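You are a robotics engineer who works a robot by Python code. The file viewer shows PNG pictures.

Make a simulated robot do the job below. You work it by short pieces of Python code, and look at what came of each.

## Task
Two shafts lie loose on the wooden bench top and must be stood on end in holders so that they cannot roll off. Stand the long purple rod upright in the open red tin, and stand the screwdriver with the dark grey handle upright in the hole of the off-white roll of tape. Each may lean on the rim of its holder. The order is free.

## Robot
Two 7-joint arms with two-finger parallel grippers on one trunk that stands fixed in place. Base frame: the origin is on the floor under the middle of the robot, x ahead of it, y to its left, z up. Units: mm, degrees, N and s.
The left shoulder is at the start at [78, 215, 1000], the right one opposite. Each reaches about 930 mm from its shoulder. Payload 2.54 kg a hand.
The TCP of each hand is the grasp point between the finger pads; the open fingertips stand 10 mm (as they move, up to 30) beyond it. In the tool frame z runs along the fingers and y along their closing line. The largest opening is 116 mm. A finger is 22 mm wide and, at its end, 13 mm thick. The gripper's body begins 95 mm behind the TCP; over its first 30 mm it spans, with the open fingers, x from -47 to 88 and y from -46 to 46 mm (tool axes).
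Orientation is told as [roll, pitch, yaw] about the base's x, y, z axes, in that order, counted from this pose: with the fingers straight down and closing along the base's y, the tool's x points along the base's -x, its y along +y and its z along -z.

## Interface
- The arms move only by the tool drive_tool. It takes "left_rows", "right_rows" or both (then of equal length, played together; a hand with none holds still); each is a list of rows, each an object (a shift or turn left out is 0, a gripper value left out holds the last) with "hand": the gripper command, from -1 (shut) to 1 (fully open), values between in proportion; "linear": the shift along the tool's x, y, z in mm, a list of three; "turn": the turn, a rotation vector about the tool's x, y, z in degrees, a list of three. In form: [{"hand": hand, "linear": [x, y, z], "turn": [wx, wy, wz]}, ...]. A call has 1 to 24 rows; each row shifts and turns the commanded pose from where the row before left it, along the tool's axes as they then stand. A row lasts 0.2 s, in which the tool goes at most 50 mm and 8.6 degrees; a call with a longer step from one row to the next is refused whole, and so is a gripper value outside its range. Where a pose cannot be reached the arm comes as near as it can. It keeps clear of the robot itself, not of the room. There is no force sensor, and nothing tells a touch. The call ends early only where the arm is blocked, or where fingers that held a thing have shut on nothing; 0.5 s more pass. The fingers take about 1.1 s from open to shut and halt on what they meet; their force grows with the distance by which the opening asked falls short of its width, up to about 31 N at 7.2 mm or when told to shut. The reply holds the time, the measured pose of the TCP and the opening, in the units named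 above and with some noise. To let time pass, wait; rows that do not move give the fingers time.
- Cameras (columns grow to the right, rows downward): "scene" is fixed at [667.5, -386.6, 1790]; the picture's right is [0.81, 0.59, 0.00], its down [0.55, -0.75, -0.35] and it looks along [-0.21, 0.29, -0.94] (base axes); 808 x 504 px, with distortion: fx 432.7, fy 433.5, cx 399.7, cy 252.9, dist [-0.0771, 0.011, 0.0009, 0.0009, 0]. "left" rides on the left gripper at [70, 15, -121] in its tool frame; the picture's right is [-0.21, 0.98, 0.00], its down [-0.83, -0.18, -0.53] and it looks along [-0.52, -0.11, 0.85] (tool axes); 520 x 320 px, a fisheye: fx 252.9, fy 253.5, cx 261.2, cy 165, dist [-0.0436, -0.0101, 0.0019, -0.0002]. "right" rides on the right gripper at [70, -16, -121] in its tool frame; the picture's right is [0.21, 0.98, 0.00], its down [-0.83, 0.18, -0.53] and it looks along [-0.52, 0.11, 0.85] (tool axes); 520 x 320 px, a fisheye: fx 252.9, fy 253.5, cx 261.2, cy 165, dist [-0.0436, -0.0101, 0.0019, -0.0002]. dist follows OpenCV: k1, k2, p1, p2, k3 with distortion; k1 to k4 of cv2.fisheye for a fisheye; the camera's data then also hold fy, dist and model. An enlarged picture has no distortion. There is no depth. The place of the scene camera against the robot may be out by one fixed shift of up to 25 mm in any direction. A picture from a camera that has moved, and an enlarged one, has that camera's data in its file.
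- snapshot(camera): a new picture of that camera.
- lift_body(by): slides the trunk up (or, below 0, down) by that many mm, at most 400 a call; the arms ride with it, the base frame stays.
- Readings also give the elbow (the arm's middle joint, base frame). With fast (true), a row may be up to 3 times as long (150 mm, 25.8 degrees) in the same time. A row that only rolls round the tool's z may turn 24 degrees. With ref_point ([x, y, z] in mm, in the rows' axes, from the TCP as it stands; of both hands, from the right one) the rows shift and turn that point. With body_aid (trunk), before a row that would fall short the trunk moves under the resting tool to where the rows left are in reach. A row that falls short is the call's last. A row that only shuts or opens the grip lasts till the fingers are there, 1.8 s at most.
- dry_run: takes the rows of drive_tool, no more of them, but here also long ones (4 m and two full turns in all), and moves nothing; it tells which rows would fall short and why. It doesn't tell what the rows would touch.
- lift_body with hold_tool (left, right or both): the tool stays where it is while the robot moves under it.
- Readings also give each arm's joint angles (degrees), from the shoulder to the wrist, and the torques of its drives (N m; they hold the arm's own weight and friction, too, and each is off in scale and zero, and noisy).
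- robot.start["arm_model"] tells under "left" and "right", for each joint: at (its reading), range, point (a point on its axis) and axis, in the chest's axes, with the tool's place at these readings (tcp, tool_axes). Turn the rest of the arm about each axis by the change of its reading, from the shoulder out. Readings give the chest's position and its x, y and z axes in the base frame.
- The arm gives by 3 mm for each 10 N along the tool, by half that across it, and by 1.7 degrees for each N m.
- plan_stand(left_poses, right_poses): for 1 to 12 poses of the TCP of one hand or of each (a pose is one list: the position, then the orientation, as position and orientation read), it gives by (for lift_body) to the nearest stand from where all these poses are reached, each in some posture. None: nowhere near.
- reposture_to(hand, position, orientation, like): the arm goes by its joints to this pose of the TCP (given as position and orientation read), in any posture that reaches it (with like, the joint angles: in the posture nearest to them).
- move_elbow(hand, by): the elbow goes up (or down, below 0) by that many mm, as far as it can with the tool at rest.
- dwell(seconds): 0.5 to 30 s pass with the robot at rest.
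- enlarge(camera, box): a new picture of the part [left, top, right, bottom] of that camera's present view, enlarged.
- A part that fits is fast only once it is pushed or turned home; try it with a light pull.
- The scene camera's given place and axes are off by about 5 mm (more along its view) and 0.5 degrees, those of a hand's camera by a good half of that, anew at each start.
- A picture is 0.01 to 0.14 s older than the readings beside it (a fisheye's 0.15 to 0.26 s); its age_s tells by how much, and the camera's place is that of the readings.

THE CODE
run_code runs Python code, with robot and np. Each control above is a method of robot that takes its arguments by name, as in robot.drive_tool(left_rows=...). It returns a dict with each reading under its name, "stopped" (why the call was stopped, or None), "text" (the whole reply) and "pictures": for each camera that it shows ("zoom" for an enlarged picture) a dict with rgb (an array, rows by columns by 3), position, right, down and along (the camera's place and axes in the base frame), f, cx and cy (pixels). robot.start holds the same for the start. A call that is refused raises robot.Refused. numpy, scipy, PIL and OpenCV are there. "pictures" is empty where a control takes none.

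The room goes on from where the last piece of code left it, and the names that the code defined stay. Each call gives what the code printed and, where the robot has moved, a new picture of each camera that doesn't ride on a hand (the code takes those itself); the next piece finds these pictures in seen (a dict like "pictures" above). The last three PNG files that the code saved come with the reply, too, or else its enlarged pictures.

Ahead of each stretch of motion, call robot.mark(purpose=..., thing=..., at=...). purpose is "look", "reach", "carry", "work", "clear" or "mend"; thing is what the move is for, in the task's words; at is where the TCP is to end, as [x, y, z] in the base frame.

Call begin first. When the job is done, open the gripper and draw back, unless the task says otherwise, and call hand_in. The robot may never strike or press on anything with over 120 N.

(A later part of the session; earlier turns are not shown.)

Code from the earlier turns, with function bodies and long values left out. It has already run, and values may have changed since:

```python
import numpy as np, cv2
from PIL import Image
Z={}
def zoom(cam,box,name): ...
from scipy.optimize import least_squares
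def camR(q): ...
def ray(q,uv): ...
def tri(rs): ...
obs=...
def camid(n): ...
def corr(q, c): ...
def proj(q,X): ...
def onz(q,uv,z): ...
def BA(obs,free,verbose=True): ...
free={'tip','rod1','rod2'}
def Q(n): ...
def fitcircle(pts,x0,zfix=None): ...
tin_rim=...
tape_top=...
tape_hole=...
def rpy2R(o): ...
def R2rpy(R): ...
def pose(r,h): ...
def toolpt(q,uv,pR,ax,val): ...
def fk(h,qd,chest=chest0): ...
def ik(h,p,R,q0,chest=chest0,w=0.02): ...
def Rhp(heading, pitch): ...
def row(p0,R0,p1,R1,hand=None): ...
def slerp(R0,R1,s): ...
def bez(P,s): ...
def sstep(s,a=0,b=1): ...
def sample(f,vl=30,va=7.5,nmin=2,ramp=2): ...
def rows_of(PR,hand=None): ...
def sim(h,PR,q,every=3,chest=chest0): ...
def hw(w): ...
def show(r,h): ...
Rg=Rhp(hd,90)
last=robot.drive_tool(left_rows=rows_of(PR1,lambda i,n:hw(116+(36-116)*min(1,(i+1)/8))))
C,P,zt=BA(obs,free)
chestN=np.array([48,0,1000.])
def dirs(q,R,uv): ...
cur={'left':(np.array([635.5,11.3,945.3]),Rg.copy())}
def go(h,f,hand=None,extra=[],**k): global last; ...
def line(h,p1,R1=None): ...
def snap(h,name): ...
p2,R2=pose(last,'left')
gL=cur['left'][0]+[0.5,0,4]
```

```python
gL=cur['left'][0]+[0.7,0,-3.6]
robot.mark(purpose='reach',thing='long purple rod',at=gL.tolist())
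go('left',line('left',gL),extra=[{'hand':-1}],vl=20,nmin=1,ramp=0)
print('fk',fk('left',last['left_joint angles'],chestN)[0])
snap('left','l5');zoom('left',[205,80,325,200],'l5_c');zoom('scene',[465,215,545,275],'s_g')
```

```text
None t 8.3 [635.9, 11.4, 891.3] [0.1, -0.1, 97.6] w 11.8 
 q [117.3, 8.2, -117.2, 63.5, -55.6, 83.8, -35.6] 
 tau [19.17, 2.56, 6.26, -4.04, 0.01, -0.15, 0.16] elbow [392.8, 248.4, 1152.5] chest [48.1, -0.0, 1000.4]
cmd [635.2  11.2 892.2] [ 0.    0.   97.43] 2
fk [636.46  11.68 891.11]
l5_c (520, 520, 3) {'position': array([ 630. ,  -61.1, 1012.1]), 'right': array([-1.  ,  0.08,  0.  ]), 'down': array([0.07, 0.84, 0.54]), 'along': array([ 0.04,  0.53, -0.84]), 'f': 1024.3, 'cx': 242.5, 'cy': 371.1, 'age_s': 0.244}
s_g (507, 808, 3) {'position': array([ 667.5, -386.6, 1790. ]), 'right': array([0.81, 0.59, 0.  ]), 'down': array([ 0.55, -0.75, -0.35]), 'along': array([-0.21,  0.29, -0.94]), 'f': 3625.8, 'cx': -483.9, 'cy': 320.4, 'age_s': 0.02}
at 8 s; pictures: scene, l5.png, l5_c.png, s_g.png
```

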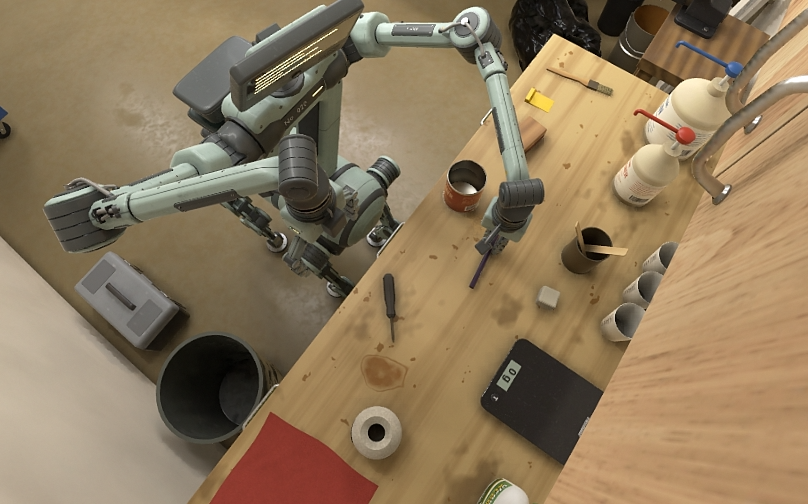

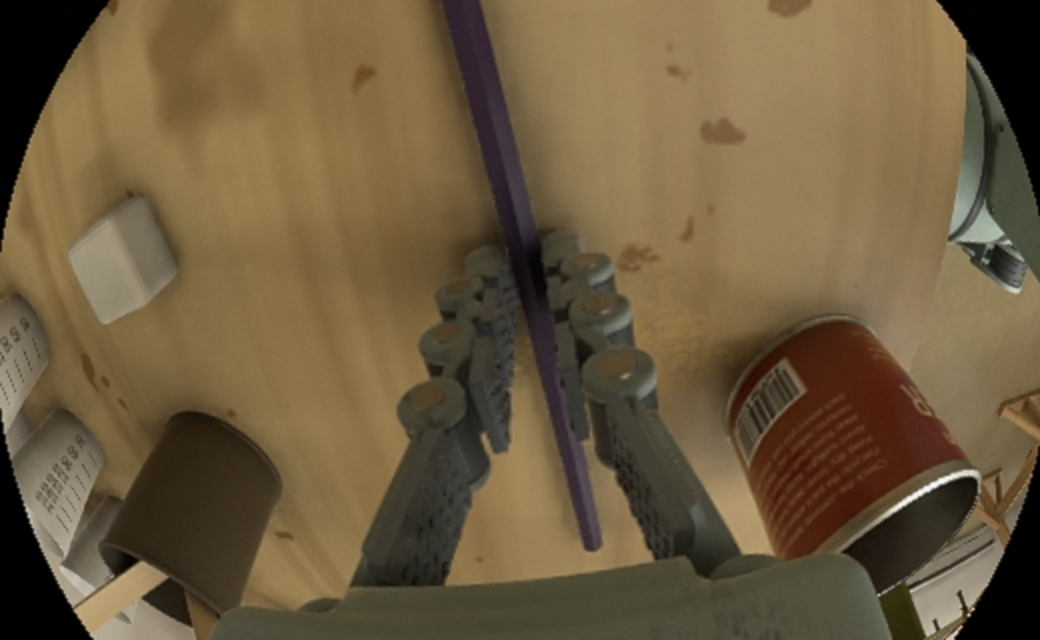

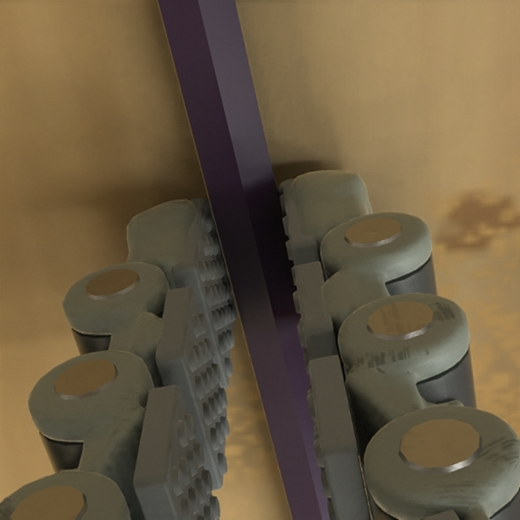

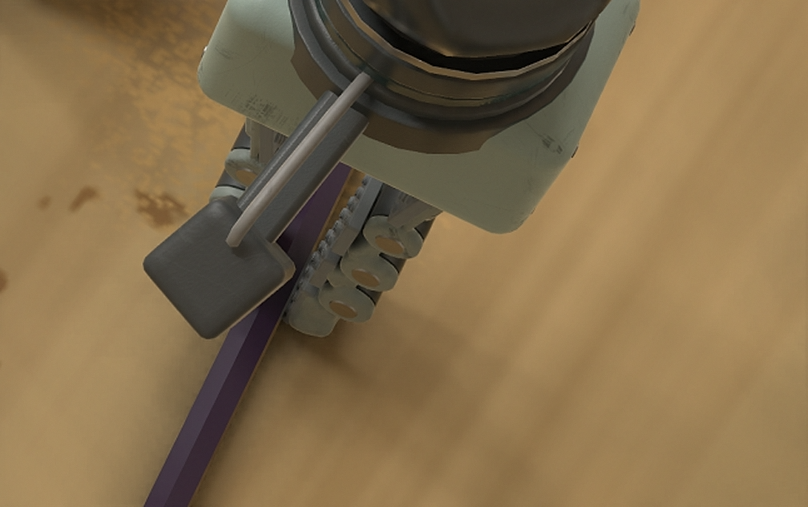

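```python
zoom('left',[165,0,415,150],'l5_t');zoom('left',[255,225,335,305],'l5_b')
robot.mark(purpose='carry',thing='long purple rod',at=[510,90,1130])
go('left',line('left',cur['left'][0]+[0,0,45]),vl=20)
zoom('left',[205,80,325,200],'l6_c');zoom('left',[165,0,415,150],'l6_t');zoom('left',[255,225,335,305],'l6_b')
def pair(ns,name): Image.fromarray(np.hstack([Z[n]['rgb'] for n in ns])).save(name+'.png')
pair(['l5_c','l6_c'],'p1');pair(['l5_t','l6_t'],'p2');pair(['l5_b','l6_b'],'p3')
```

```text
l5_t (520, 520, 3) {'position': array([ 630. ,  -61.1, 1012.1]), 'right': array([-1.  ,  0.08,  0.  ]), 'down': array([0.07, 0.84, 0.54]), 'along': array([ 0.04,  0.53, -0.84]), 'f': 367.2, 'cx': 182.1, 'cy': 451.5, 'age_s': 0.244}
l5_b (520, 520, 3) {'position': array([ 630. ,  -61.1, 1012.1]), 'right': array([-1.  ,  0.08,  0.  ]), 'down': array([0.07, 0.84, 0.54]), 'along': array([ 0.04,  0.53, -0.84]), 'f': 1260.7, 'cx': 59.5, 'cy': -305.0, 'age_s': 0.244}
None t 9.6 [636.9, 11.5, 937.3] [0.1, 0.0, 97.6] w 11.8 
 q [120.4, 6.9, -116.6, 59.5, -53.0, 88.2, -37.7] 
 tau [18.51, 2.82, 5.77, -4.32, -0.08, -0.07, 0.14] elbow [383.5, 236.1, 1172.2] chest [48.1, -0.0, 1000.4]
cmd [635.2  11.2 937.2] [ 0.    0.   97.43] 5
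l6_c (520, 520, 3) {'position': array([ 631.2,  -61.6, 1057.3]), 'right': array([-1.  ,  0.09,  0.  ]), 'down': array([0.07, 0.84, 0.53]), 'along': array([ 0.04,  0.53, -0.85]), 'f': 1024.3, 'cx': 242.5, 'cy': 371.1, 'age_s': 0.249}
l6_t (520, 520, 3) {'position': array([ 631.2,  -61.6, 1057.3]), 'right': array([-1.  ,  0.09,  0.  ]), 'down': array([0.07, 0.84, 0.53]), 'along': array([ 0.04,  0.53, -0.85]), 'f': 367.2, 'cx': 182.1, 'cy': 451.5, 'age_s': 0.249}
l6_b (520, 520, 3) {'position': array([ 631.2,  -61.6, 1057.3]), 'right': array([-1.  ,  0.09,  0.  ]), 'down': array([0.07, 0.84, 0.53]), 'along': array([ 0.04,  0.53, -0.85]), 'f': 1260.7, 'cx': 59.5, 'cy': -305.0, 'age_s': 0.249}
at 10 s; pictures: scene, p1.png, p2.png, p3.png
```

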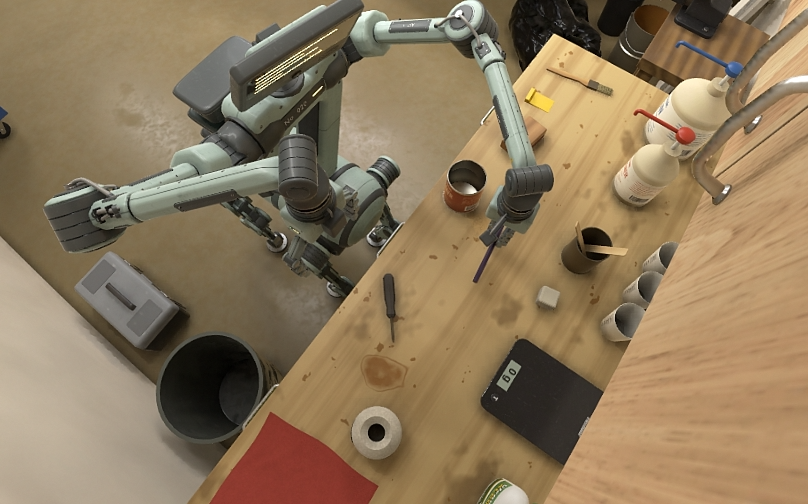

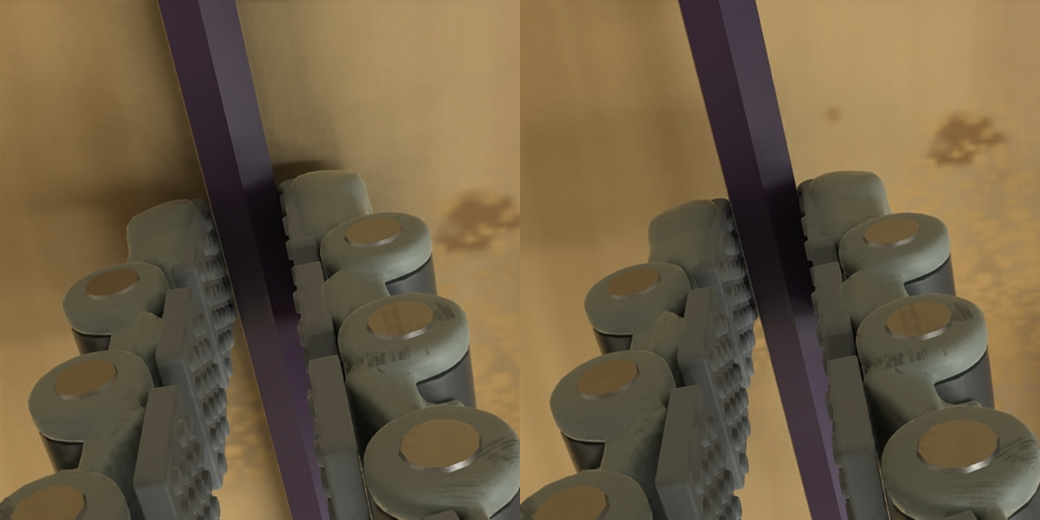

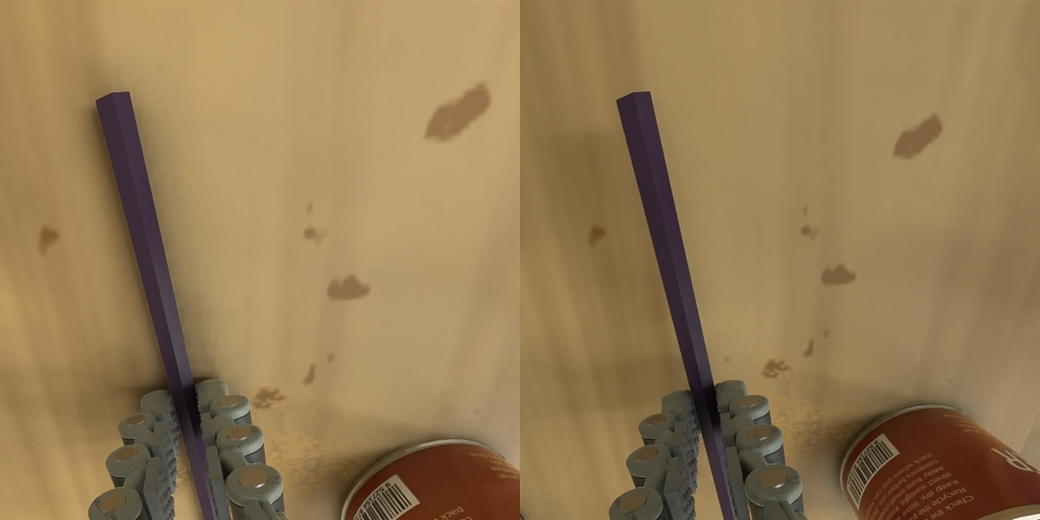

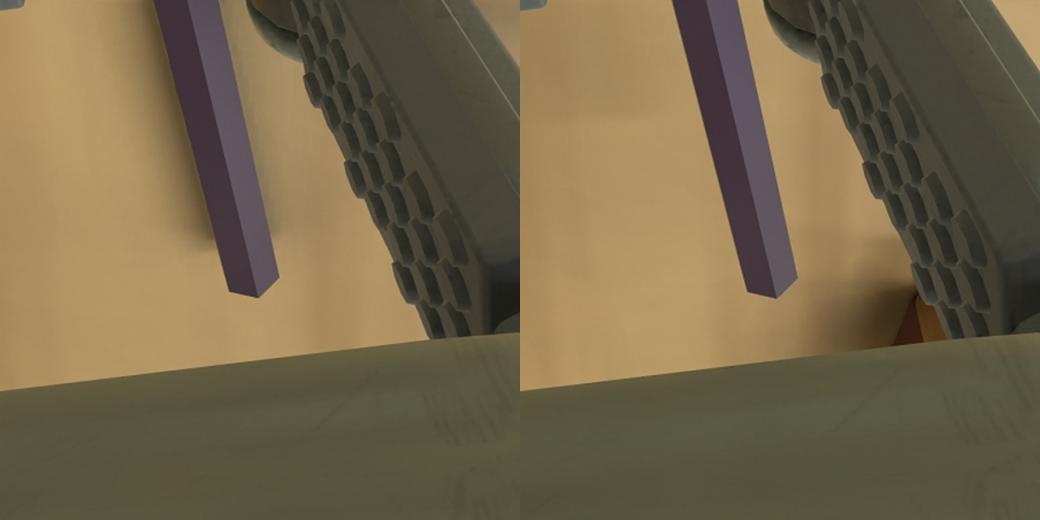

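```python
zoom('scene',[430,170,580,295],'s_rod2')
p6,R6=cur['left']
qq=Q('l6_t')
dT=dirs(qq,R6,(113.5,96));dB=dirs(Q('l6_b'),R6,(252.5,280))
print(dT,dB,R6.T@(qq['position']-p6))
wT=np.linalg.norm(dirs(qq,R6,(96.5,101))-dirs(qq,R6,(130.5,92)));wB=(dirs(Q('l6_b'),R6,(278,278))-dirs(Q('l6_b'),R6,(227,292)))[1]
wM=(dirs(Q('l6_c'),R6,(268,150))-dirs(Q('l6_c'),R6,(200,165)))[1]
print(wT,wM,wB)
```

```text
s_rod2 (507, 808, 3) {'position': array([ 667.5, -386.6, 1790. ]), 'right': array([0.81, 0.59, 0.  ]), 'down': array([ 0.55, -0.75, -0.35]), 'along': array([-0.21,  0.29, -0.94]), 'f': 1729.7, 'cx': -22.5, 'cy': 336.4, 'age_s': 0.026}
[ 0.23 -0.09  1.  ] [-1.57 -0.08  1.  ] [  72.24   13.07 -122.14]
0.07057319878567311 0.07125414316815623 0.07044414720996853
at 10 s; pictures: s_rod2.png
```

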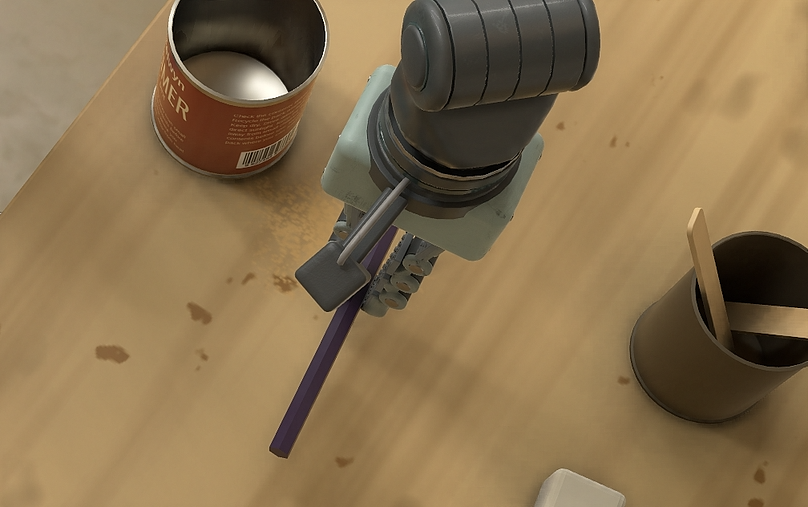

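```python
footT=np.array([-161,0.5,26.5]);psi=-80;fdir=np.array([np.cos(np.radians(psi)),np.sin(np.radians(psi)),0])
Rp=Rhp(psi,6);tinc=np.array([510.5,83,0])
top=tinc+fdir*22+[0,0,982]-Rp@footT
p0,R0_=cur['left']
f=lambda s:(bez([p0,p0+[0,10,150],top+[60,-30,10],top],s),slerp(R0_,Rp,s))
PR=sample(f,va=7)
for p,R in PR:
    ft=p+R@footT;print(np.round(p),np.round(ft),round(np.hypot(*(ft-tinc)[:2])))
ok=all((np.hypot(*((p+R@footT)-tinc)[:2])>70 and (p+R@footT)[2]>890) or (p+R@footT)[2]>972 for p,R in PR)
d=robot.dry_run(left_rows=rows_of(PR))['text'];print(ok,d)
if ok and d.startswith('every'):
    robot.mark(purpose='carry',thing='long purple rod',at=top.tolist())
    go('left',f,va=7)
    print('fk',fk('left',last['left_joint angles'],chestN)[0])
    snap('left','l7');zoom('left',[215,185,365,315],'l7_b');zoom('scene',[410,90,550,225],'s7')
```

```text
[635.  11. 937.] [614. 171. 911.] 136
[635.  12. 947.] [614. 171. 915.] 135
[634.  13. 965.] [613. 170. 924.] 134
[632.  16. 994.] [611. 167. 936.] 131
[ 627.   19. 1021.] [607. 163. 947.] 125
[ 621.   22. 1047.] [602. 157. 957.] 117
[ 613.   26. 1070.] [595. 149. 964.] 108
[ 604.   31. 1090.] [588. 141. 970.] 96
[ 593.   35. 1106.] [579. 131. 975.] 83
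[ 581.   40. 1120.] [569. 120. 979.] 69
[ 569.   46. 1131.] [559. 109. 981.] 55
[ 555.   51. 1139.] [548.  97. 982.] 40
[ 541.   57. 1144.] [537.  85. 983.] 27
[ 527.   64. 1146.] [526.  73. 983.] 18
[ 518.   68. 1146.] [518.  65. 982.] 19
[ 513.   71. 1145.] [514.  61. 982.] 22
True every row is in reach
None t 13.0 [513.5, 70.7, 1144.5] [2.0, 83.9, 102.1] w 11.6 
 q [108.4, 64.1, -83.8, 108.1, -19.1, 40.8, -51.5] 
 tau [12.59, -1.9, 8.69, -2.45, 0.74, -1.17, 0.17] elbow [239.4, 520.9, 1053.7] chest [47.8, -0.5, 1000.5]
cmd [ 513.16   70.8  1144.89] [  0.  84. 100.] 15
fk [ 513.01   70.19 1145.86]
l7_b (520, 520, 3) {'position': array([ 476.8,  178.2, 1228. ]), 'right': array([-0.97, -0.15, -0.21]), 'down': array([ 0.07,  0.64, -0.77]), 'along': array([ 0.25, -0.75, -0.61]), 'f': 706.7, 'cx': 152.2, 'cy': -33.2, 'age_s': 0.231}
s7 (507, 808, 3) {'position': array([ 667.5, -386.6, 1790. ]), 'right': array([0.81, 0.59, 0.  ]), 'down': array([ 0.55, -0.75, -0.35]), 'along': array([-0.21,  0.29, -0.94]), 'f': 1586.2, 'cx': 103.9, 'cy': 608.6, 'age_s': 0.04}
at 13 s; pictures: scene, l7.png, l7_b.png, s7.png
```

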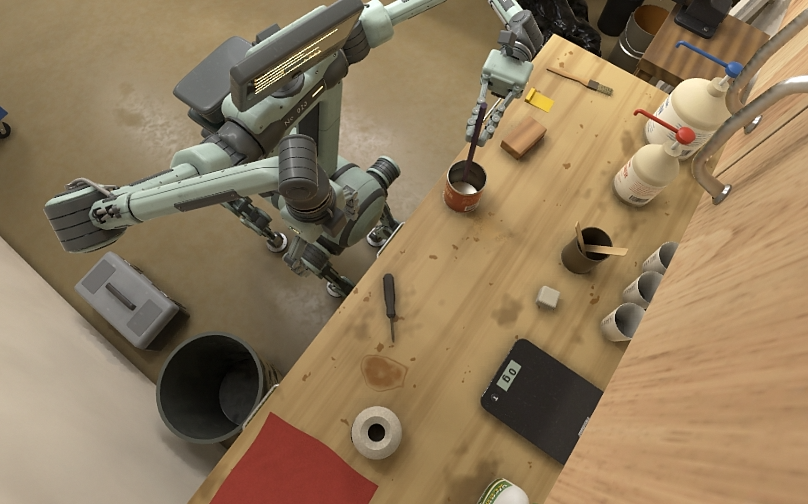

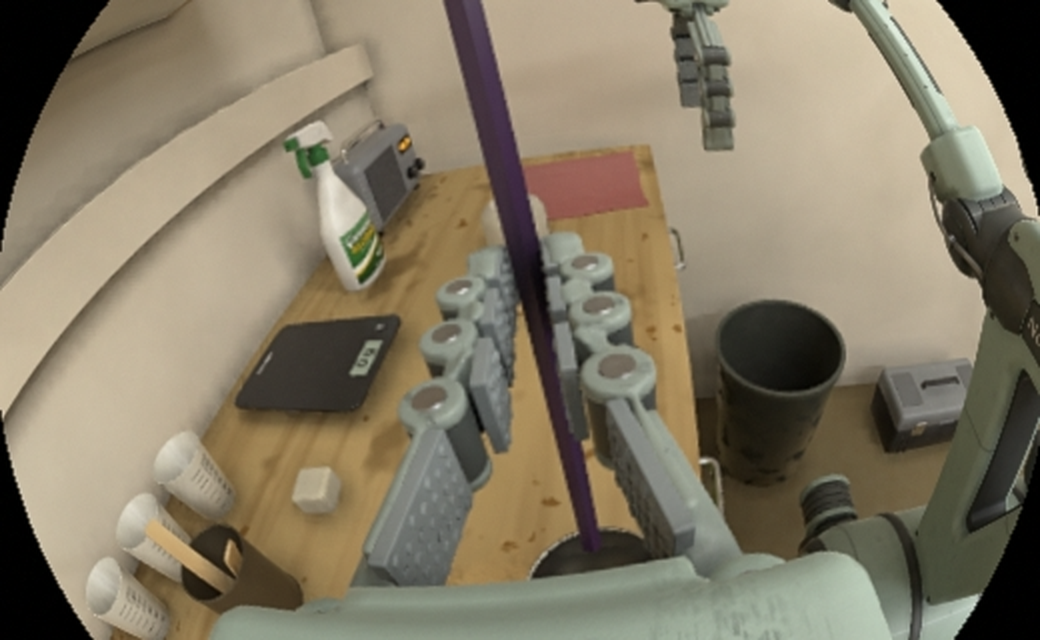

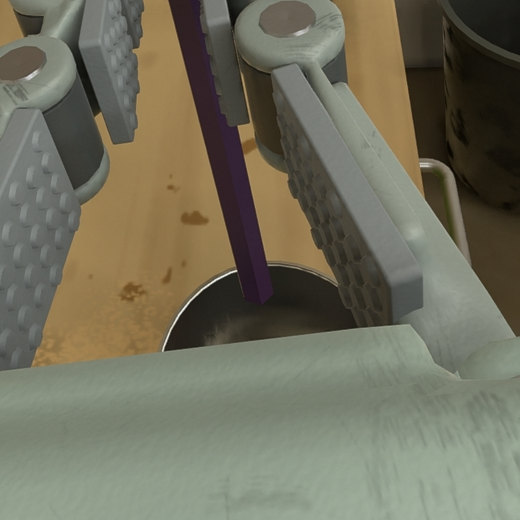

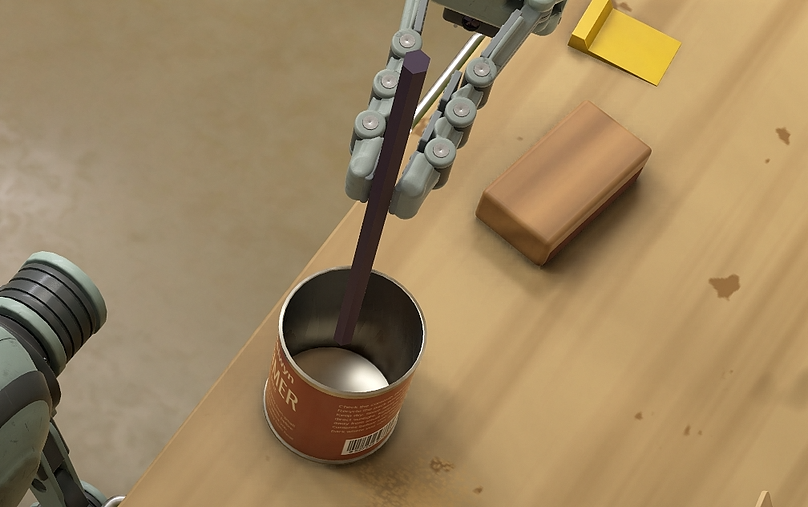

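```python
zoom('left',[165,0,415,150],'l7_t');zoom('left',[255,225,335,305],'l7_f');zoom('scene',[440,155,495,200],'s7_f')
obs['F']['l7_b']=(195,218);obs['H']['l7_b']=(131,291);obs['N']['l7_b']=(169,276);obs['M']['l7_b']=(172,188)
o2=dict(obs);o2['foot']={'l7_b':(258,297),'s7':(343,337)};o2['top']={'l7_t':(113.5,96),'s7':(416,62)}
C,P,zt=BA(o2,free|{'foot','top'})
print(np.linalg.norm(P['top']-P['foot']),(P['top']-P['foot'])/270,Rp[:,0])
tin_rim['l7_b']=[(272,262),(163,343),(195,290),(320,276)]
print(fitcircle(tin_rim,[490,100,42,950]))
```

```text
l7_t (520, 520, 3) {'position': array([ 476.8,  178.2, 1228. ]), 'right': array([-0.97, -0.15, -0.21]), 'down': array([ 0.07,  0.64, -0.77]), 'along': array([ 0.25, -0.75, -0.61]), 'f': 367.2, 'cx': 182.1, 'cy': 451.5, 'age_s': 0.231}
l7_f (520, 520, 3) {'position': array([ 476.8,  178.2, 1228. ]), 'right': array([-0.97, -0.15, -0.21]), 'down': array([ 0.07,  0.64, -0.77]), 'along': array([ 0.25, -0.75, -0.61]), 'f': 1260.7, 'cx': 59.5, 'cy': -305.0, 'age_s': 0.231}
s7_f (507, 808, 3) {'position': array([ 667.5, -386.6, 1790. ]), 'right': array([0.81, 0.59, 0.  ]), 'down': array([ 0.55, -0.75, -0.35]), 'along': array([-0.21,  0.29, -0.94]), 'f': 4808.3, 'cx': -354.0, 'cy': 1094.7, 'age_s': 0.04}
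[[-15.38   9.17  -6.63  -0.54   0.8    0.66]
 [  0.54   2.14  -8.35  -0.17  -0.3    0.25]
 [  1.12  -4.49  -7.19   0.27  -0.02   0.07]] 
table 861.7557443636475 +- 0.9457467614248908 pt sd [0.68 1.44]
A [ 473.25 -251.68  861.76] {'s_sd': [0.3, 0.6], 'r_sd': [0.3, -0.3], 'l_sd': [-0.0, -0.2]}
B [ 443.06 -250.48  861.76] {'s_sd': [0.0, 0.0], 'r_sd': [0.1, -0.4], 'l_sd': [0.1, 0.5]}
C [ 559.2  -319.08  861.76] {'s_sd': [-0.7, -0.4], 'r_sd': [0.1, 0.6], 'l_sd': [-0.1, 0.6]}
D [ 630.36 -298.81  861.76] {'r_sd': [-0.3, 0.2], 'l_sd': [0.3, -0.5]}
E [538.61 -84.1  861.76] {'s_rod': [-0.0, 0.7], 'l_tin': [0.1, 0.2], 'l1_t': [0.4, 0.3]}
F [565.9  -33.89 861.76] {'s_rod': [-0.5, 0.1], 'l_tin': [-0.7, -0.2], 'l1_t': [0.2, 0.1], 'l7_b': [-1.2, 0.7]}
G [680.4  -61.22 861.76] {'s_rod': [0.4, -0.4], 'l_tin': [-0.3, 0.7], 'l1_t': [0.3, -0.2]}
H [595.81  10.69 861.76] {'s_rod': [0.0, 0.4], 'l_tin': [-0.3, -0.2], 'l1_t': [-0.5, 0.0], 'l7_b': [0.7, 0.6]}
I [677.71 194.28 861.76] {'s_rod': [-0.7, -0.3], 'l_tin': [1.0, -1.1], 'l1_b': [-1.6, -1.0]}
J [ 474.66 -113.43  861.76] {'s_rod': [1.7, 0.0], 'l_sd': [-0.8, -0.6]}
K [ 590.06 -480.67  861.76] {'s_tape': [-0.9, -0.1], 'l_tape': [1.3, 0.9]}
L [ 529.72 -314.36  861.76] {'s_sd': [0.2, -0.1], 'r_sd': [0.1, -0.4], 'l_sd': [-0.2, 0.4]}
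tip [ 577.99 -295.66  873.67] {'s_sd': [0.5, -0.1], 'r_sd': [-0.3, 0.1], 'l_sd': [-0.3, -0.6]}
rod1 [612.95 164.66 869.93] {'s_rod': [-0.0, -1.0], 'l_tin': [-0.5, -0.1], 'l1_b': [-0.5, -0.3]}
rod2 [ 647.04 -103.97  867.81] {'s_rod': [0.1, 0.6], 'l_tin': [1.5, 0.8], 'l1_t': [0.7, -0.3]}
M [582.35 -54.47 861.76] {'l1_t': [1.2, -0.3], 'l_tin': [0.7, 0.6], 's_rod': [0.4, -0.1], 'l7_b': [-0.9, -0.4]}
N [577.22   1.13 861.76] {'l1_t': [0.7, 0.4], 'l_tin': [-0.5, -0.5], 's_rod': [-0.4, 0.3], 'l7_b': [-2.1, 0.1]}
foot [510.26  64.91 976.91] {'l7_b': [0.5, -0.1], 's7': [0.8, 0.2]}
top [ 515.22   36.18 1250.24] {'l7_t': [-0.3, 0.1], 's7': [-0.4, -0.2]}
274.87905457004535 [ 0.02 -0.11  1.01] [ 0.02 -0.1   0.99]
(array([507.88,  84.44,  44.52, 957.23]), np.float64(3.243485301798202))
at 13 s; pictures: l7_t.png, l7_f.png, s7_f.png
```

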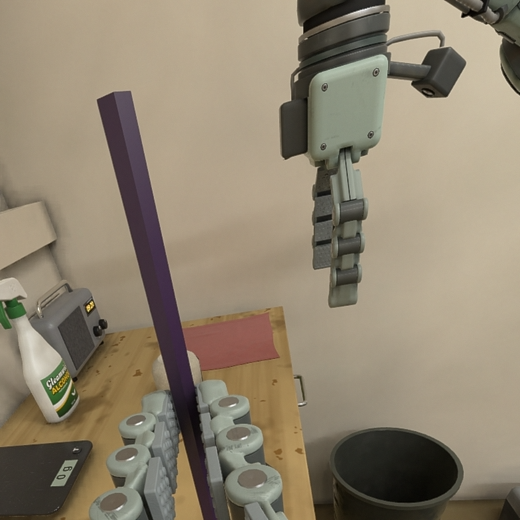

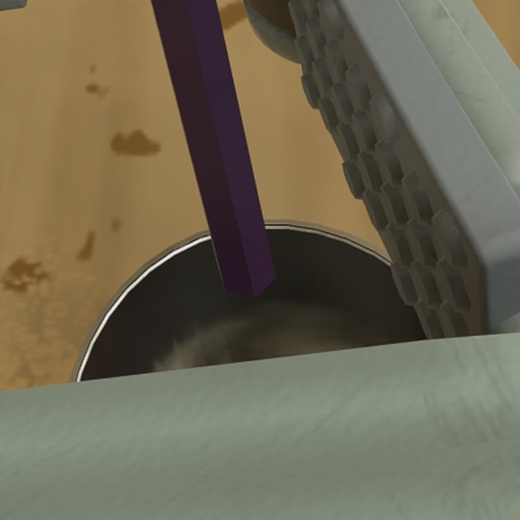

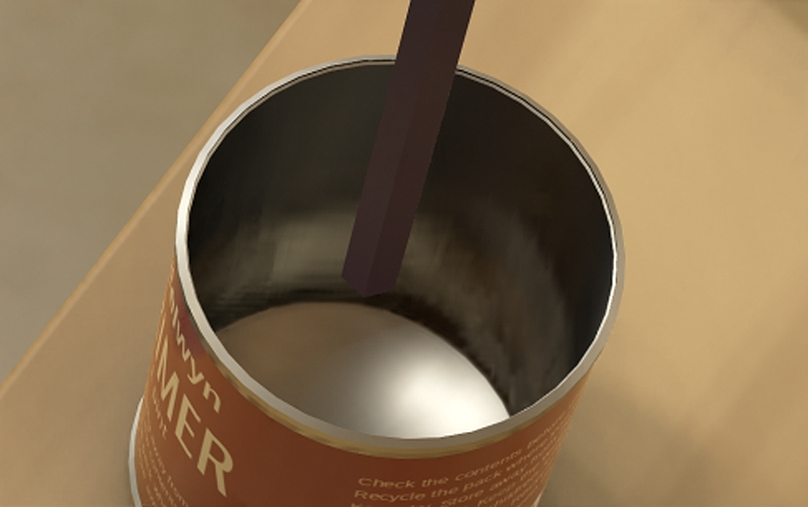

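```python
def shot(n): return None if n[0]=='s' else tuple(np.round(Z[n]['position'],1))
def BA2(obs,free,circ,extra=None,verbose=True):
    keys=list(obs);names=sorted(set(n for o in obs.values() for n in o)|set(n for c in circ.values() for n in c[0]))
    shots=sorted(set(shot(n) for n in names)-{None})
    x0=list(C.ravel())+[861.]+[0.]*(6*len(shots))
    for k in keys:
        n,uv=next(iter(obs[k].items()))
        if k in free: x0+=list(tri([ray(Q(n),uv) for n,uv in obs[k].items()])[0]) if len(obs[k])>1 else list(onz(Q(n),uv,867))
        else: x0+=list(onz(Q(n),uv,861)[:2])
    for c in circ.values(): x0+=list(c[1])
    x0=np.array(x0);ns=6*len(shots)
    sig=np.array([12,12,14,.4,.4,.4]+[2.,2.,5,.25,.25,.25]*2);sg2=np.tile([1,1,1,.1,.1,.1],len(shots))
    def unpack(x):
        P={};i=19+ns
        for k in keys:
            if k in free: P[k]=x[i:i+3];i+=3
            else: P[k]=np.r_[x[i:i+2],x[18]];i+=2
        for k in circ: P[k]=x[i:i+4];i+=4
        Cc=x[:18].reshape(3,6);S=x[19:19+ns].reshape(-1,6)
        QQ={n:corr(Z[n],Cc[camid(n)]+(S[shots.index(shot(n))] if shot(n) else 0)) for n in names}
        return Cc,P,QQ,S
    def res(x):
        Cc,P,QQ,S=unpack(x)
        r=[x[:18]/sig,x[19:19+ns]/sg2,[(x[18]-861.2)/1.2]]
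        for k in keys:
            for n,uv in obs[k].items(): r.append((proj(QQ[n],P[k])[0]-uv)/(1.0 if k not in free else 1.5))
        for k,c in circ.items():
            for n,l in c[0].items():
                r.append([(np.hypot(*(onz(QQ[n],uv,P[k][3])[:2]-P[k][:2]))-P[k][2])/0.6 for uv in l])
        if extra: r.append(extra(P,x[18]))
        return np.concatenate(r)
    s=least_squares(res,x0,loss='soft_l1',f_scale=2,max_nfev=25)
    Cc,P,QQ,S=unpack(s.x)
    print(Cc,'\n',S,'\ntable',s.x[18],'cost',s.cost,len(s.fun)-len(x0),'max',np.abs(s.fun).max())
    for k in P:
        if k in free or k in circ: print(k,P[k])
    if extra: print('extra',np.array(extra(P,s.x[18])))
    return Cc,P,s.x[18],QQ
tin_rim.pop('l7_b');tin_rim['l7_f']=[(275,220),(74,378),(130,275),(360,240),(195,232)]
tin_rim['s7_f']=[(176,232),(624,258),(385,56),(415,456)]
o2['foot']={'l7_f':(249,281),'s7_f':(369,274)}
o2['g_foot']={'l5_b':(254,280)};o2['g_top']={'l5_t':(113,96)}
fr2=free|{'foot','top','g_foot','g_top'}
p7,R7=cur['left'];p7=np.array([513.2,70.6,1145.1]);p5=np.array([635.9,11.4,891.5])
nrm=np.linalg.norm
def extra(P,zt):
    L=nrm(P['rod1']-P['rod2']);f7=R7.T@(P['foot']-p7);t7=R7.T@(P['top']-p7);f5=Rg.T@(P['g_foot']-p5);t5=Rg.T@(P['g_top']-p5)
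    return [(nrm(P['top']-P['foot'])-L)/1,(nrm(P['g_top']-P['g_foot'])-L)/1,(P['g_foot'][2]-zt-6.3)/1,(P['g_top'][2]-zt-6.3)/1,(f7[1]*.4+t7[1]*.6)/1]+list((f7-f5)/1.5)+list((t7-t5)/1.5)
circ={'rim':(tin_rim,[510,83,44.5,955])}
import time;t=time.time()
C,P,zt,QQ=BA2(o2,fr2,circ,extra);print(time.time()-t)
print(R7.T@(P['foot']-p7),R7.T@(P['top']-p7),nrm(P['top']-P['foot']))
dd=P['foot']-np.r_[P['rim'][:2],zt];print('foot rel tin: along',dd@fdir,'side',dd@np.cross([0,0,1],fdir),'up',dd[2])
for z in (zt,zt+2,zt+4): print(z,fitcircle({'s_tin':[(275,267),(222,282),(340,283),(381,327)],'l_tin':[(280,259),(359,180),(222,225),(335,234)]},[513,84,42,z],zfix=z))
print('inner rim',fitcircle({'s7_f':[(189,232),(613,258),(385,64),(415,438)]},[510,83,42,955],zfix=P['rim'][3]))
```

```text
[[-4.36  8.81 -3.18 -0.66  0.33  0.45]
 [-1.01  1.7  -4.74 -0.28 -0.29 -0.05]
 [ 0.58 -1.71 -4.    0.12  0.09 -0.1 ]] 
 [[ 0.14 -0.4  -0.15  0.02  0.01 -0.02]
 [ 0.49  0.18 -0.17 -0.04  0.21 -0.06]
 [-1.55  0.19  0.34 -0.11 -0.08 -0.01]
 [ 0.58 -0.28 -0.8   0.12 -0.13  0.07]
 [-0.05  0.3   0.42 -0.01 -0.    0.  ]] 
table 861.4924830976547 cost 42.993491079772625 101 max 3.4875064064706747
tip [ 582.05 -293.96  873.54]
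rod1 [614.25 165.41 866.85]
rod2 [ 649.09 -102.94  867.2 ]
foot [513.13  63.42 977.48]
top [ 518.91   37.94 1247.62]
g_foot [613.03 175.06 867.59]
g_top [649.39 -93.47 868.31]
rim [510.53  83.29  44.47 955.49]
extra [ 0.79  0.37 -0.2   0.52  0.55 -0.48 -0.14  0.43 -0.21 -0.08 -0.62]
2.059640884399414
[-165.97    1.31   24.54] [105.42   0.05  22.26] 271.4002252972019
foot rel tin: along 20.024230384436617 side -0.885481398066681 up 115.98476781496163
861.4924830976547 (array([509.69,  81.62,  42.32, 861.49]), np.float64(1.6543258233493958))
863.4924830976547 (array([509.83,  81.41,  41.65, 863.49]), np.float64(1.6612057990788642))
865.4924830976547 (array([509.95,  81.2 ,  40.99, 865.49]), np.float64(1.6621956951143773))
inner rim (array([510.52,  84.18,  41.95, 955.  ]), np.float64(0.09126851018977788))
at 13 s; pictures: none, as the robot has not moved
```

```python
low=cur['left'][0]+fdir*5.3+np.cross([0,0,1],fdir)*0.7+[0,0,-113]
robot.mark(purpose='carry',thing='long purple rod',at=low.tolist())
go('left',line('left',low),vl=20,ramp=3)
print('fk',fk('left',last['left_joint angles'],chestN)[0])
zoom('left',[255,185,335,305],'l8_f');zoom('scene',[435,160,495,210],'s8_f');zoom('right',[385,140,495,250],'r8');zoom('left',[165,0,415,150],'l8_t')
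pair(['l8_f','l8_t'],'p1');Image.fromarray(Z['s8_f']['rgb']).save('s8_f.png');Image.fromarray(Z['r8']['rgb']).save('r8.png')
```

```text
None t 15.2 [515.1, 65.6, 1031.5] [1.7, 83.8, 101.9] w 11.6 
 q [94.2, 67.4, -85.3, 114.3, -16.5, 35.1, -68.1] 
 tau [12.26, -0.29, 9.09, -0.46, 0.76, -0.89, 0.17] elbow [232.1, 529.9, 1012.8] chest [47.8, -0.5, 1000.9]
cmd [ 514.77   65.7  1031.89] [  0.  84. 100.] 9
fk [ 514.93   66.32 1031.44]
l8_f (520, 520, 3) {'position': array([ 479.8,  173.4, 1115.2]), 'right': array([-0.97, -0.15, -0.21]), 'down': array([ 0.07,  0.64, -0.76]), 'along': array([ 0.25, -0.75, -0.61]), 'f': 904.4, 'cx': 116.1, 'cy': -71.9, 'age_s': 0.24}
s8_f (507, 808, 3) {'position': array([ 667.5, -386.6, 1790. ]), 'right': array([0.81, 0.59, 0.  ]), 'down': array([ 0.55, -0.75, -0.35]), 'along': array([-0.21,  0.29, -0.94]), 'f': 4339.5, 'cx': -254.5, 'cy': 936.8, 'age_s': 0.017}
r8 (520, 520, 3) {'position': array([ 343.1, -263.3, 1221.8]), 'right': array([-0.21,  0.98,  0.  ]), 'down': array([0.83, 0.18, 0.53]), 'along': array([ 0.52,  0.12, -0.85]), 'f': 485.4, 'cx': -263.4, 'cy': 156.1, 'age_s': 0.204}
l8_t (520, 520, 3) {'position': array([ 479.8,  173.4, 1115.2]), 'right': array([-0.97, -0.15, -0.21]), 'down': array([ 0.07,  0.64, -0.76]), 'along': array([ 0.25, -0.75, -0.61]), 'f': 367.2, 'cx': 182.1, 'cy': 451.5, 'age_s': 0.24}
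at 15 s; pictures: scene, p1.png, s8_f.png, r8.png
```

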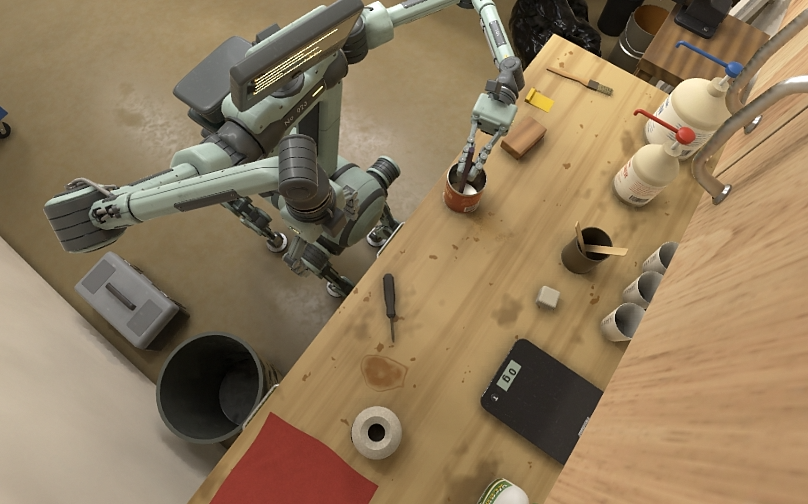

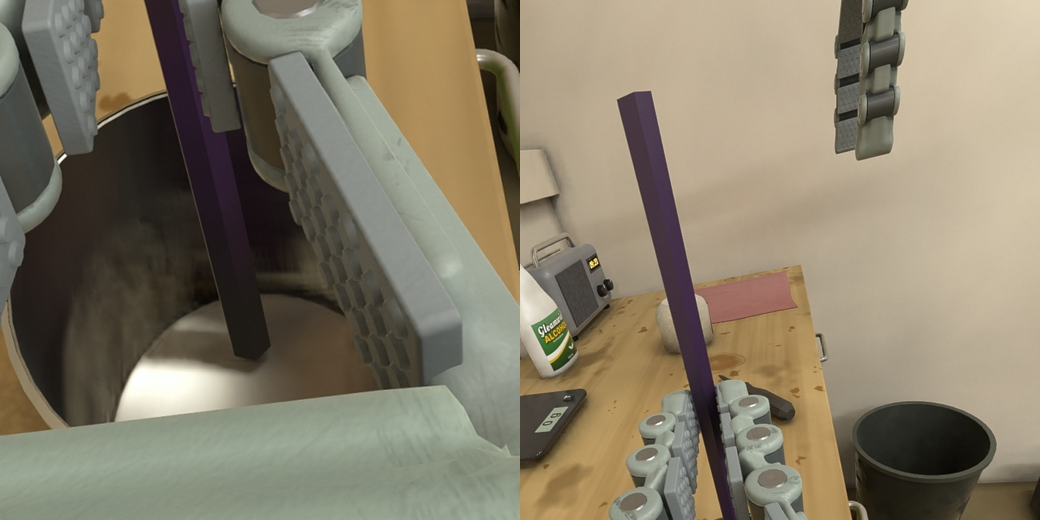

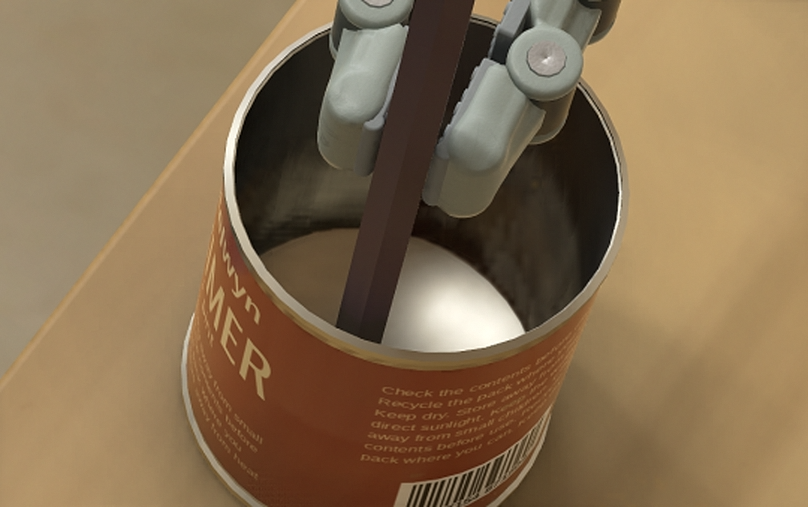

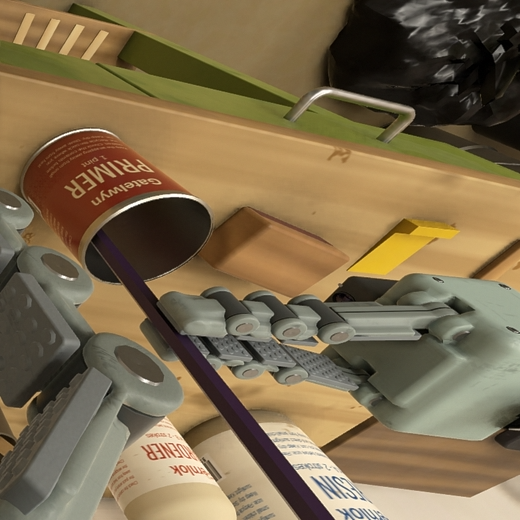

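```python
robot.mark(purpose='clear',thing='long purple rod',at=cur['left'][0].tolist())
last=robot.drive_tool(left_rows=[{'hand':hw(56)}]);show(last,'left')
snap('left','l9');zoom('left',[255,185,335,305],'l9_f');zoom('scene',[425,125,515,215],'s9');zoom('left',[165,0,415,150],'l9_t')
pair(['l9_f','l9_t'],'p1');Image.fromarray(Z['s9']['rgb']).save('s9.png');snap('left','l9')
```

```text
None t 16.4 [515.1, 65.5, 1031.5] [-0.9, 84.2, 99.2] w 56.4 
 q [93.7, 67.4, -85.0, 114.3, -16.2, 35.0, -68.8] 
 tau [12.04, 0.92, 8.86, -0.31, 0.8, -0.74, 0.11] elbow [230.2, 531.4, 1015.0] chest [47.8, -0.5, 1000.9]
l9_f (520, 520, 3) {'position': array([ 480.6,  174.6, 1113.5]), 'right': array([-0.97, -0.15, -0.22]), 'down': array([ 0.07,  0.64, -0.77]), 'along': array([ 0.25, -0.76, -0.6 ]), 'f': 904.4, 'cx': 116.1, 'cy': -71.9, 'age_s': 0.245}
s9 (507, 808, 3) {'position': array([ 667.5, -386.6, 1790. ]), 'right': array([0.81, 0.59, 0.  ]), 'down': array([ 0.55, -0.75, -0.35]), 'along': array([-0.21,  0.29, -0.94]), 'f': 2397.1, 'cx': 10.4, 'cy': 716.4, 'age_s': 0.022}
l9_t (520, 520, 3) {'position': array([ 480.6,  174.6, 1113.5]), 'right': array([-0.97, -0.15, -0.22]), 'down': array([ 0.07,  0.64, -0.77]), 'along': array([ 0.25, -0.76, -0.6 ]), 'f': 367.2, 'cx': 182.1, 'cy': 451.5, 'age_s': 0.245}
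at 16 s; pictures: scene, p1.png, s9.png, l9.png
```

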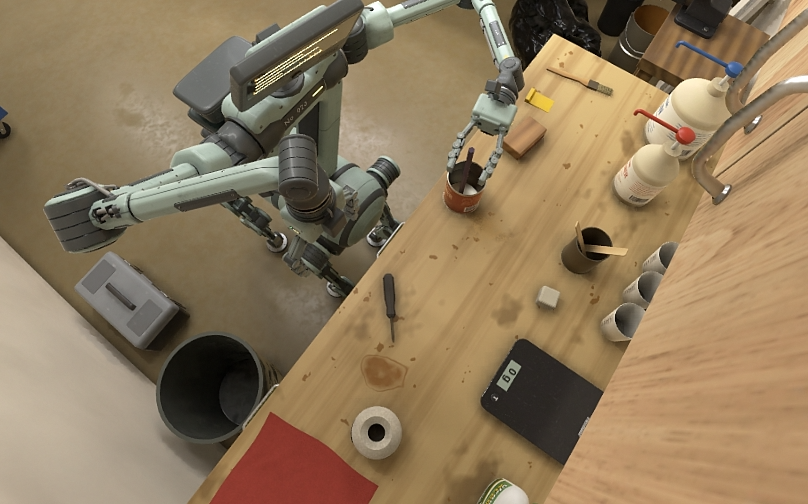

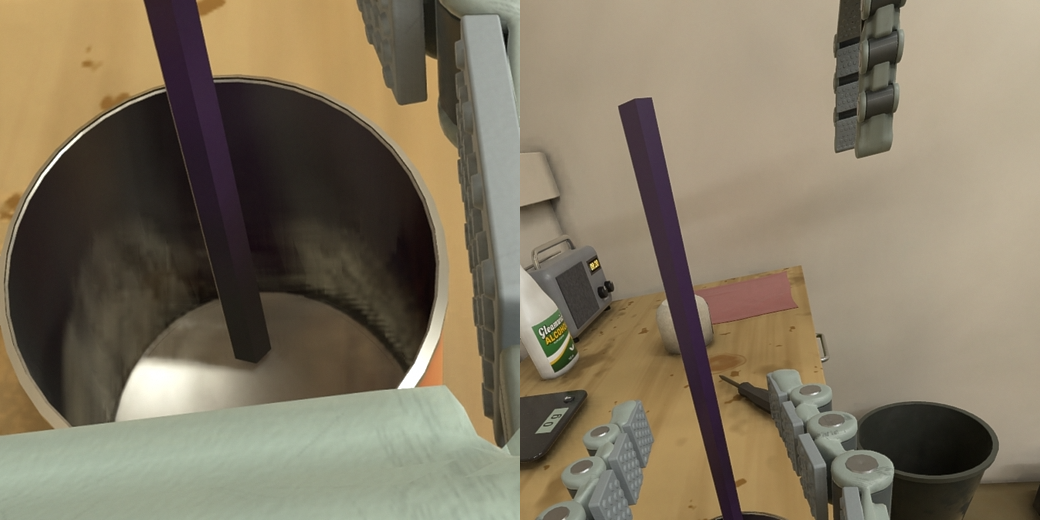

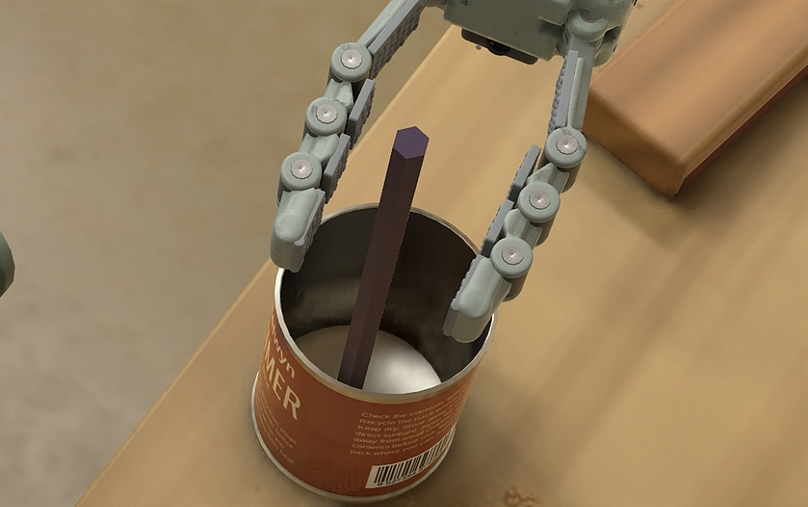

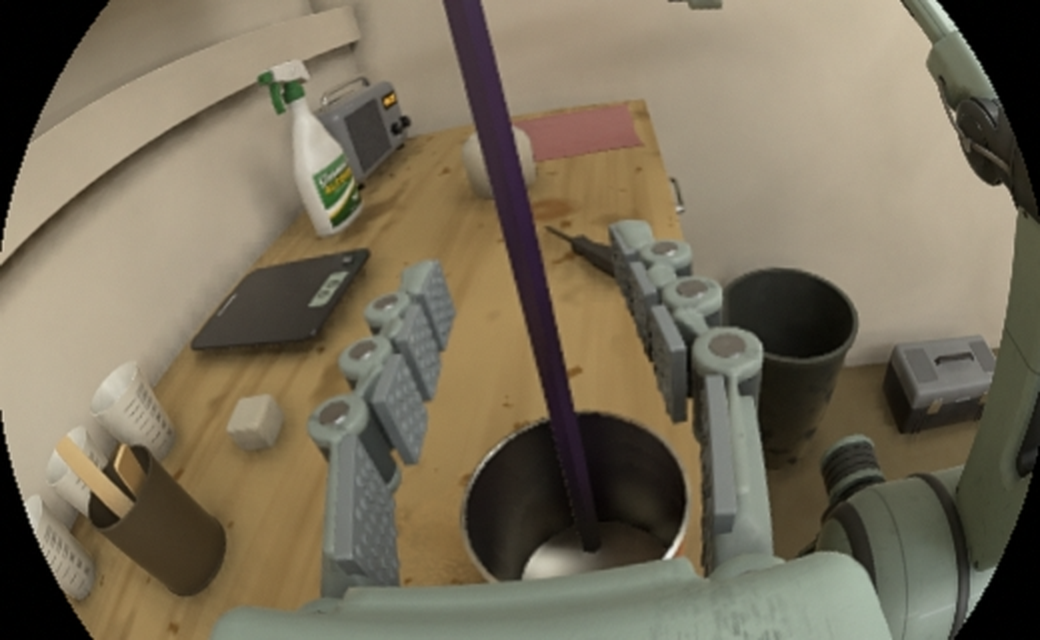

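```python
back=cur['left'][0]-Rp[:,2]*130+[0,0,30]
robot.mark(purpose='clear',thing='long purple rod',at=back.tolist())
go('left',line('left',back),hand=1,vl=35)
sdE=(onz(Q('s_sd'),(337,48),zt+12)+onz(Q('r_sd'),(449,196),zt+12))/2;sdT=P['tip'].copy()
a2=sdE-sdT;a2[2]=0;Lsd=nrm(a2);a2/=Lsd;hd2=np.degrees(np.arctan2(a2[1],a2[0]));print(sdE,sdT,Lsd,hd2)
print(fitcircle(tape_top,[660,-440,33,950]),fitcircle(tape_hole,[660,-440,18,940]))
print(last['right_position'],last['right_orientation'],fk('right',last['right_joint angles'],chestN)[0])
cur['right']=(np.array([413.1,-247.6,1102.2]),rpy2R([0,0,0]))
Rg2=Rhp(hd2,110);gp=sdT+a2*116;g2=gp-Rg2[:,2]*24;pre2=g2-Rg2[:,2]*60
f=lambda s:(bez([cur0[0],pre2-Rg2[:,2]*70,pre2],s),slerp(cur0[1],Rg2,s))
cur0=cur['right'];PR=sample(f)
d=robot.dry_run(right_rows=rows_of(PR+[(g2,Rg2)]))['text'];print(d)
if d.startswith('every'):
    robot.mark(purpose='reach',thing='screwdriver with the dark grey handle',at=g2.tolist())
    go('right',f,hand=lambda i,n:hw(116+(48-116)*min(1,(i+1)/5)))
    print('fk',fk('right',last['right_joint angles'],chestN)[0])
    snap('right','r1');zoom('right',[150,20,370,240],'r1_c');zoom('right',[100,130,300,310],'r1_b')
```

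```text
None t 18.0 [492.6, 193.7, 1075.5] [-0.2, 84.0, 99.8] w 115.7 
 q [94.5, 80.9, -78.4, 107.6, -12.3, 56.1, -67.5] 
 tau [9.08, -0.5, 8.81, -0.91, 1.2, -0.74, 0.09] elbow [152.0, 559.1, 1007.8] chest [47.8, -0.5, 1000.9]
cmd [ 492.32  193.03 1075.48] [  0.  84. 100.] 6
[ 484.19 -178.55  873.49] [ 582.05 -293.96  873.54] 151.3091167017487 130.29689012312633
(array([ 658.29, -454.05,   28.81,  943.45]), np.float64(2.018289270480068)) (array([ 658.21, -453.94,   15.56,  934.9 ]), np.float64(2.4505625944053655))
[413.2, -247.1, 1101.4] [0.0, -0.1, 0.0] [ 413.   -247.31 1101.69]
every row is in reach
None t 20.4 [487.4, -182.9, 950.7] [-0.2, -20.0, -49.8] w 48.5 
 q [-38.6, 142.9, 59.4, 114.3, -70.7, 88.0, -65.7] 
 tau [10.64, 1.18, 6.84, -6.71, -0.3, 0.21, 0.0] elbow [268.0, -410.3, 1219.2] chest [47.9, -0.4, 1001.0]
cmd [ 488.44 -183.57  952.47] [  0.  -20.  -49.7] 10
fk [ 487.75 -182.72  951.54]
r1_c (520, 520, 3) {'position': array([ 406.8, -111.1, 1039. ]), 'right': array([ 0.61,  0.79, -0.08]), 'down': array([ 0.52, -0.33,  0.78]), 'along': array([ 0.59, -0.52, -0.62]), 'f': 472.2, 'cx': 263.3, 'cy': 352.7, 'age_s': 0.193}
r1_b (520, 520, 3) {'position': array([ 406.8, -111.1, 1039. ]), 'right': array([ 0.61,  0.79, -0.08]), 'down': array([ 0.52, -0.33,  0.78]), 'along': array([ 0.59, -0.52, -0.62]), 'f': 472.0, 'cx': 435.7, 'cy': 103.5, 'age_s': 0.193}
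at 20 s; pictures: scene, r1.png, r1_c.png, r1_b.png
```

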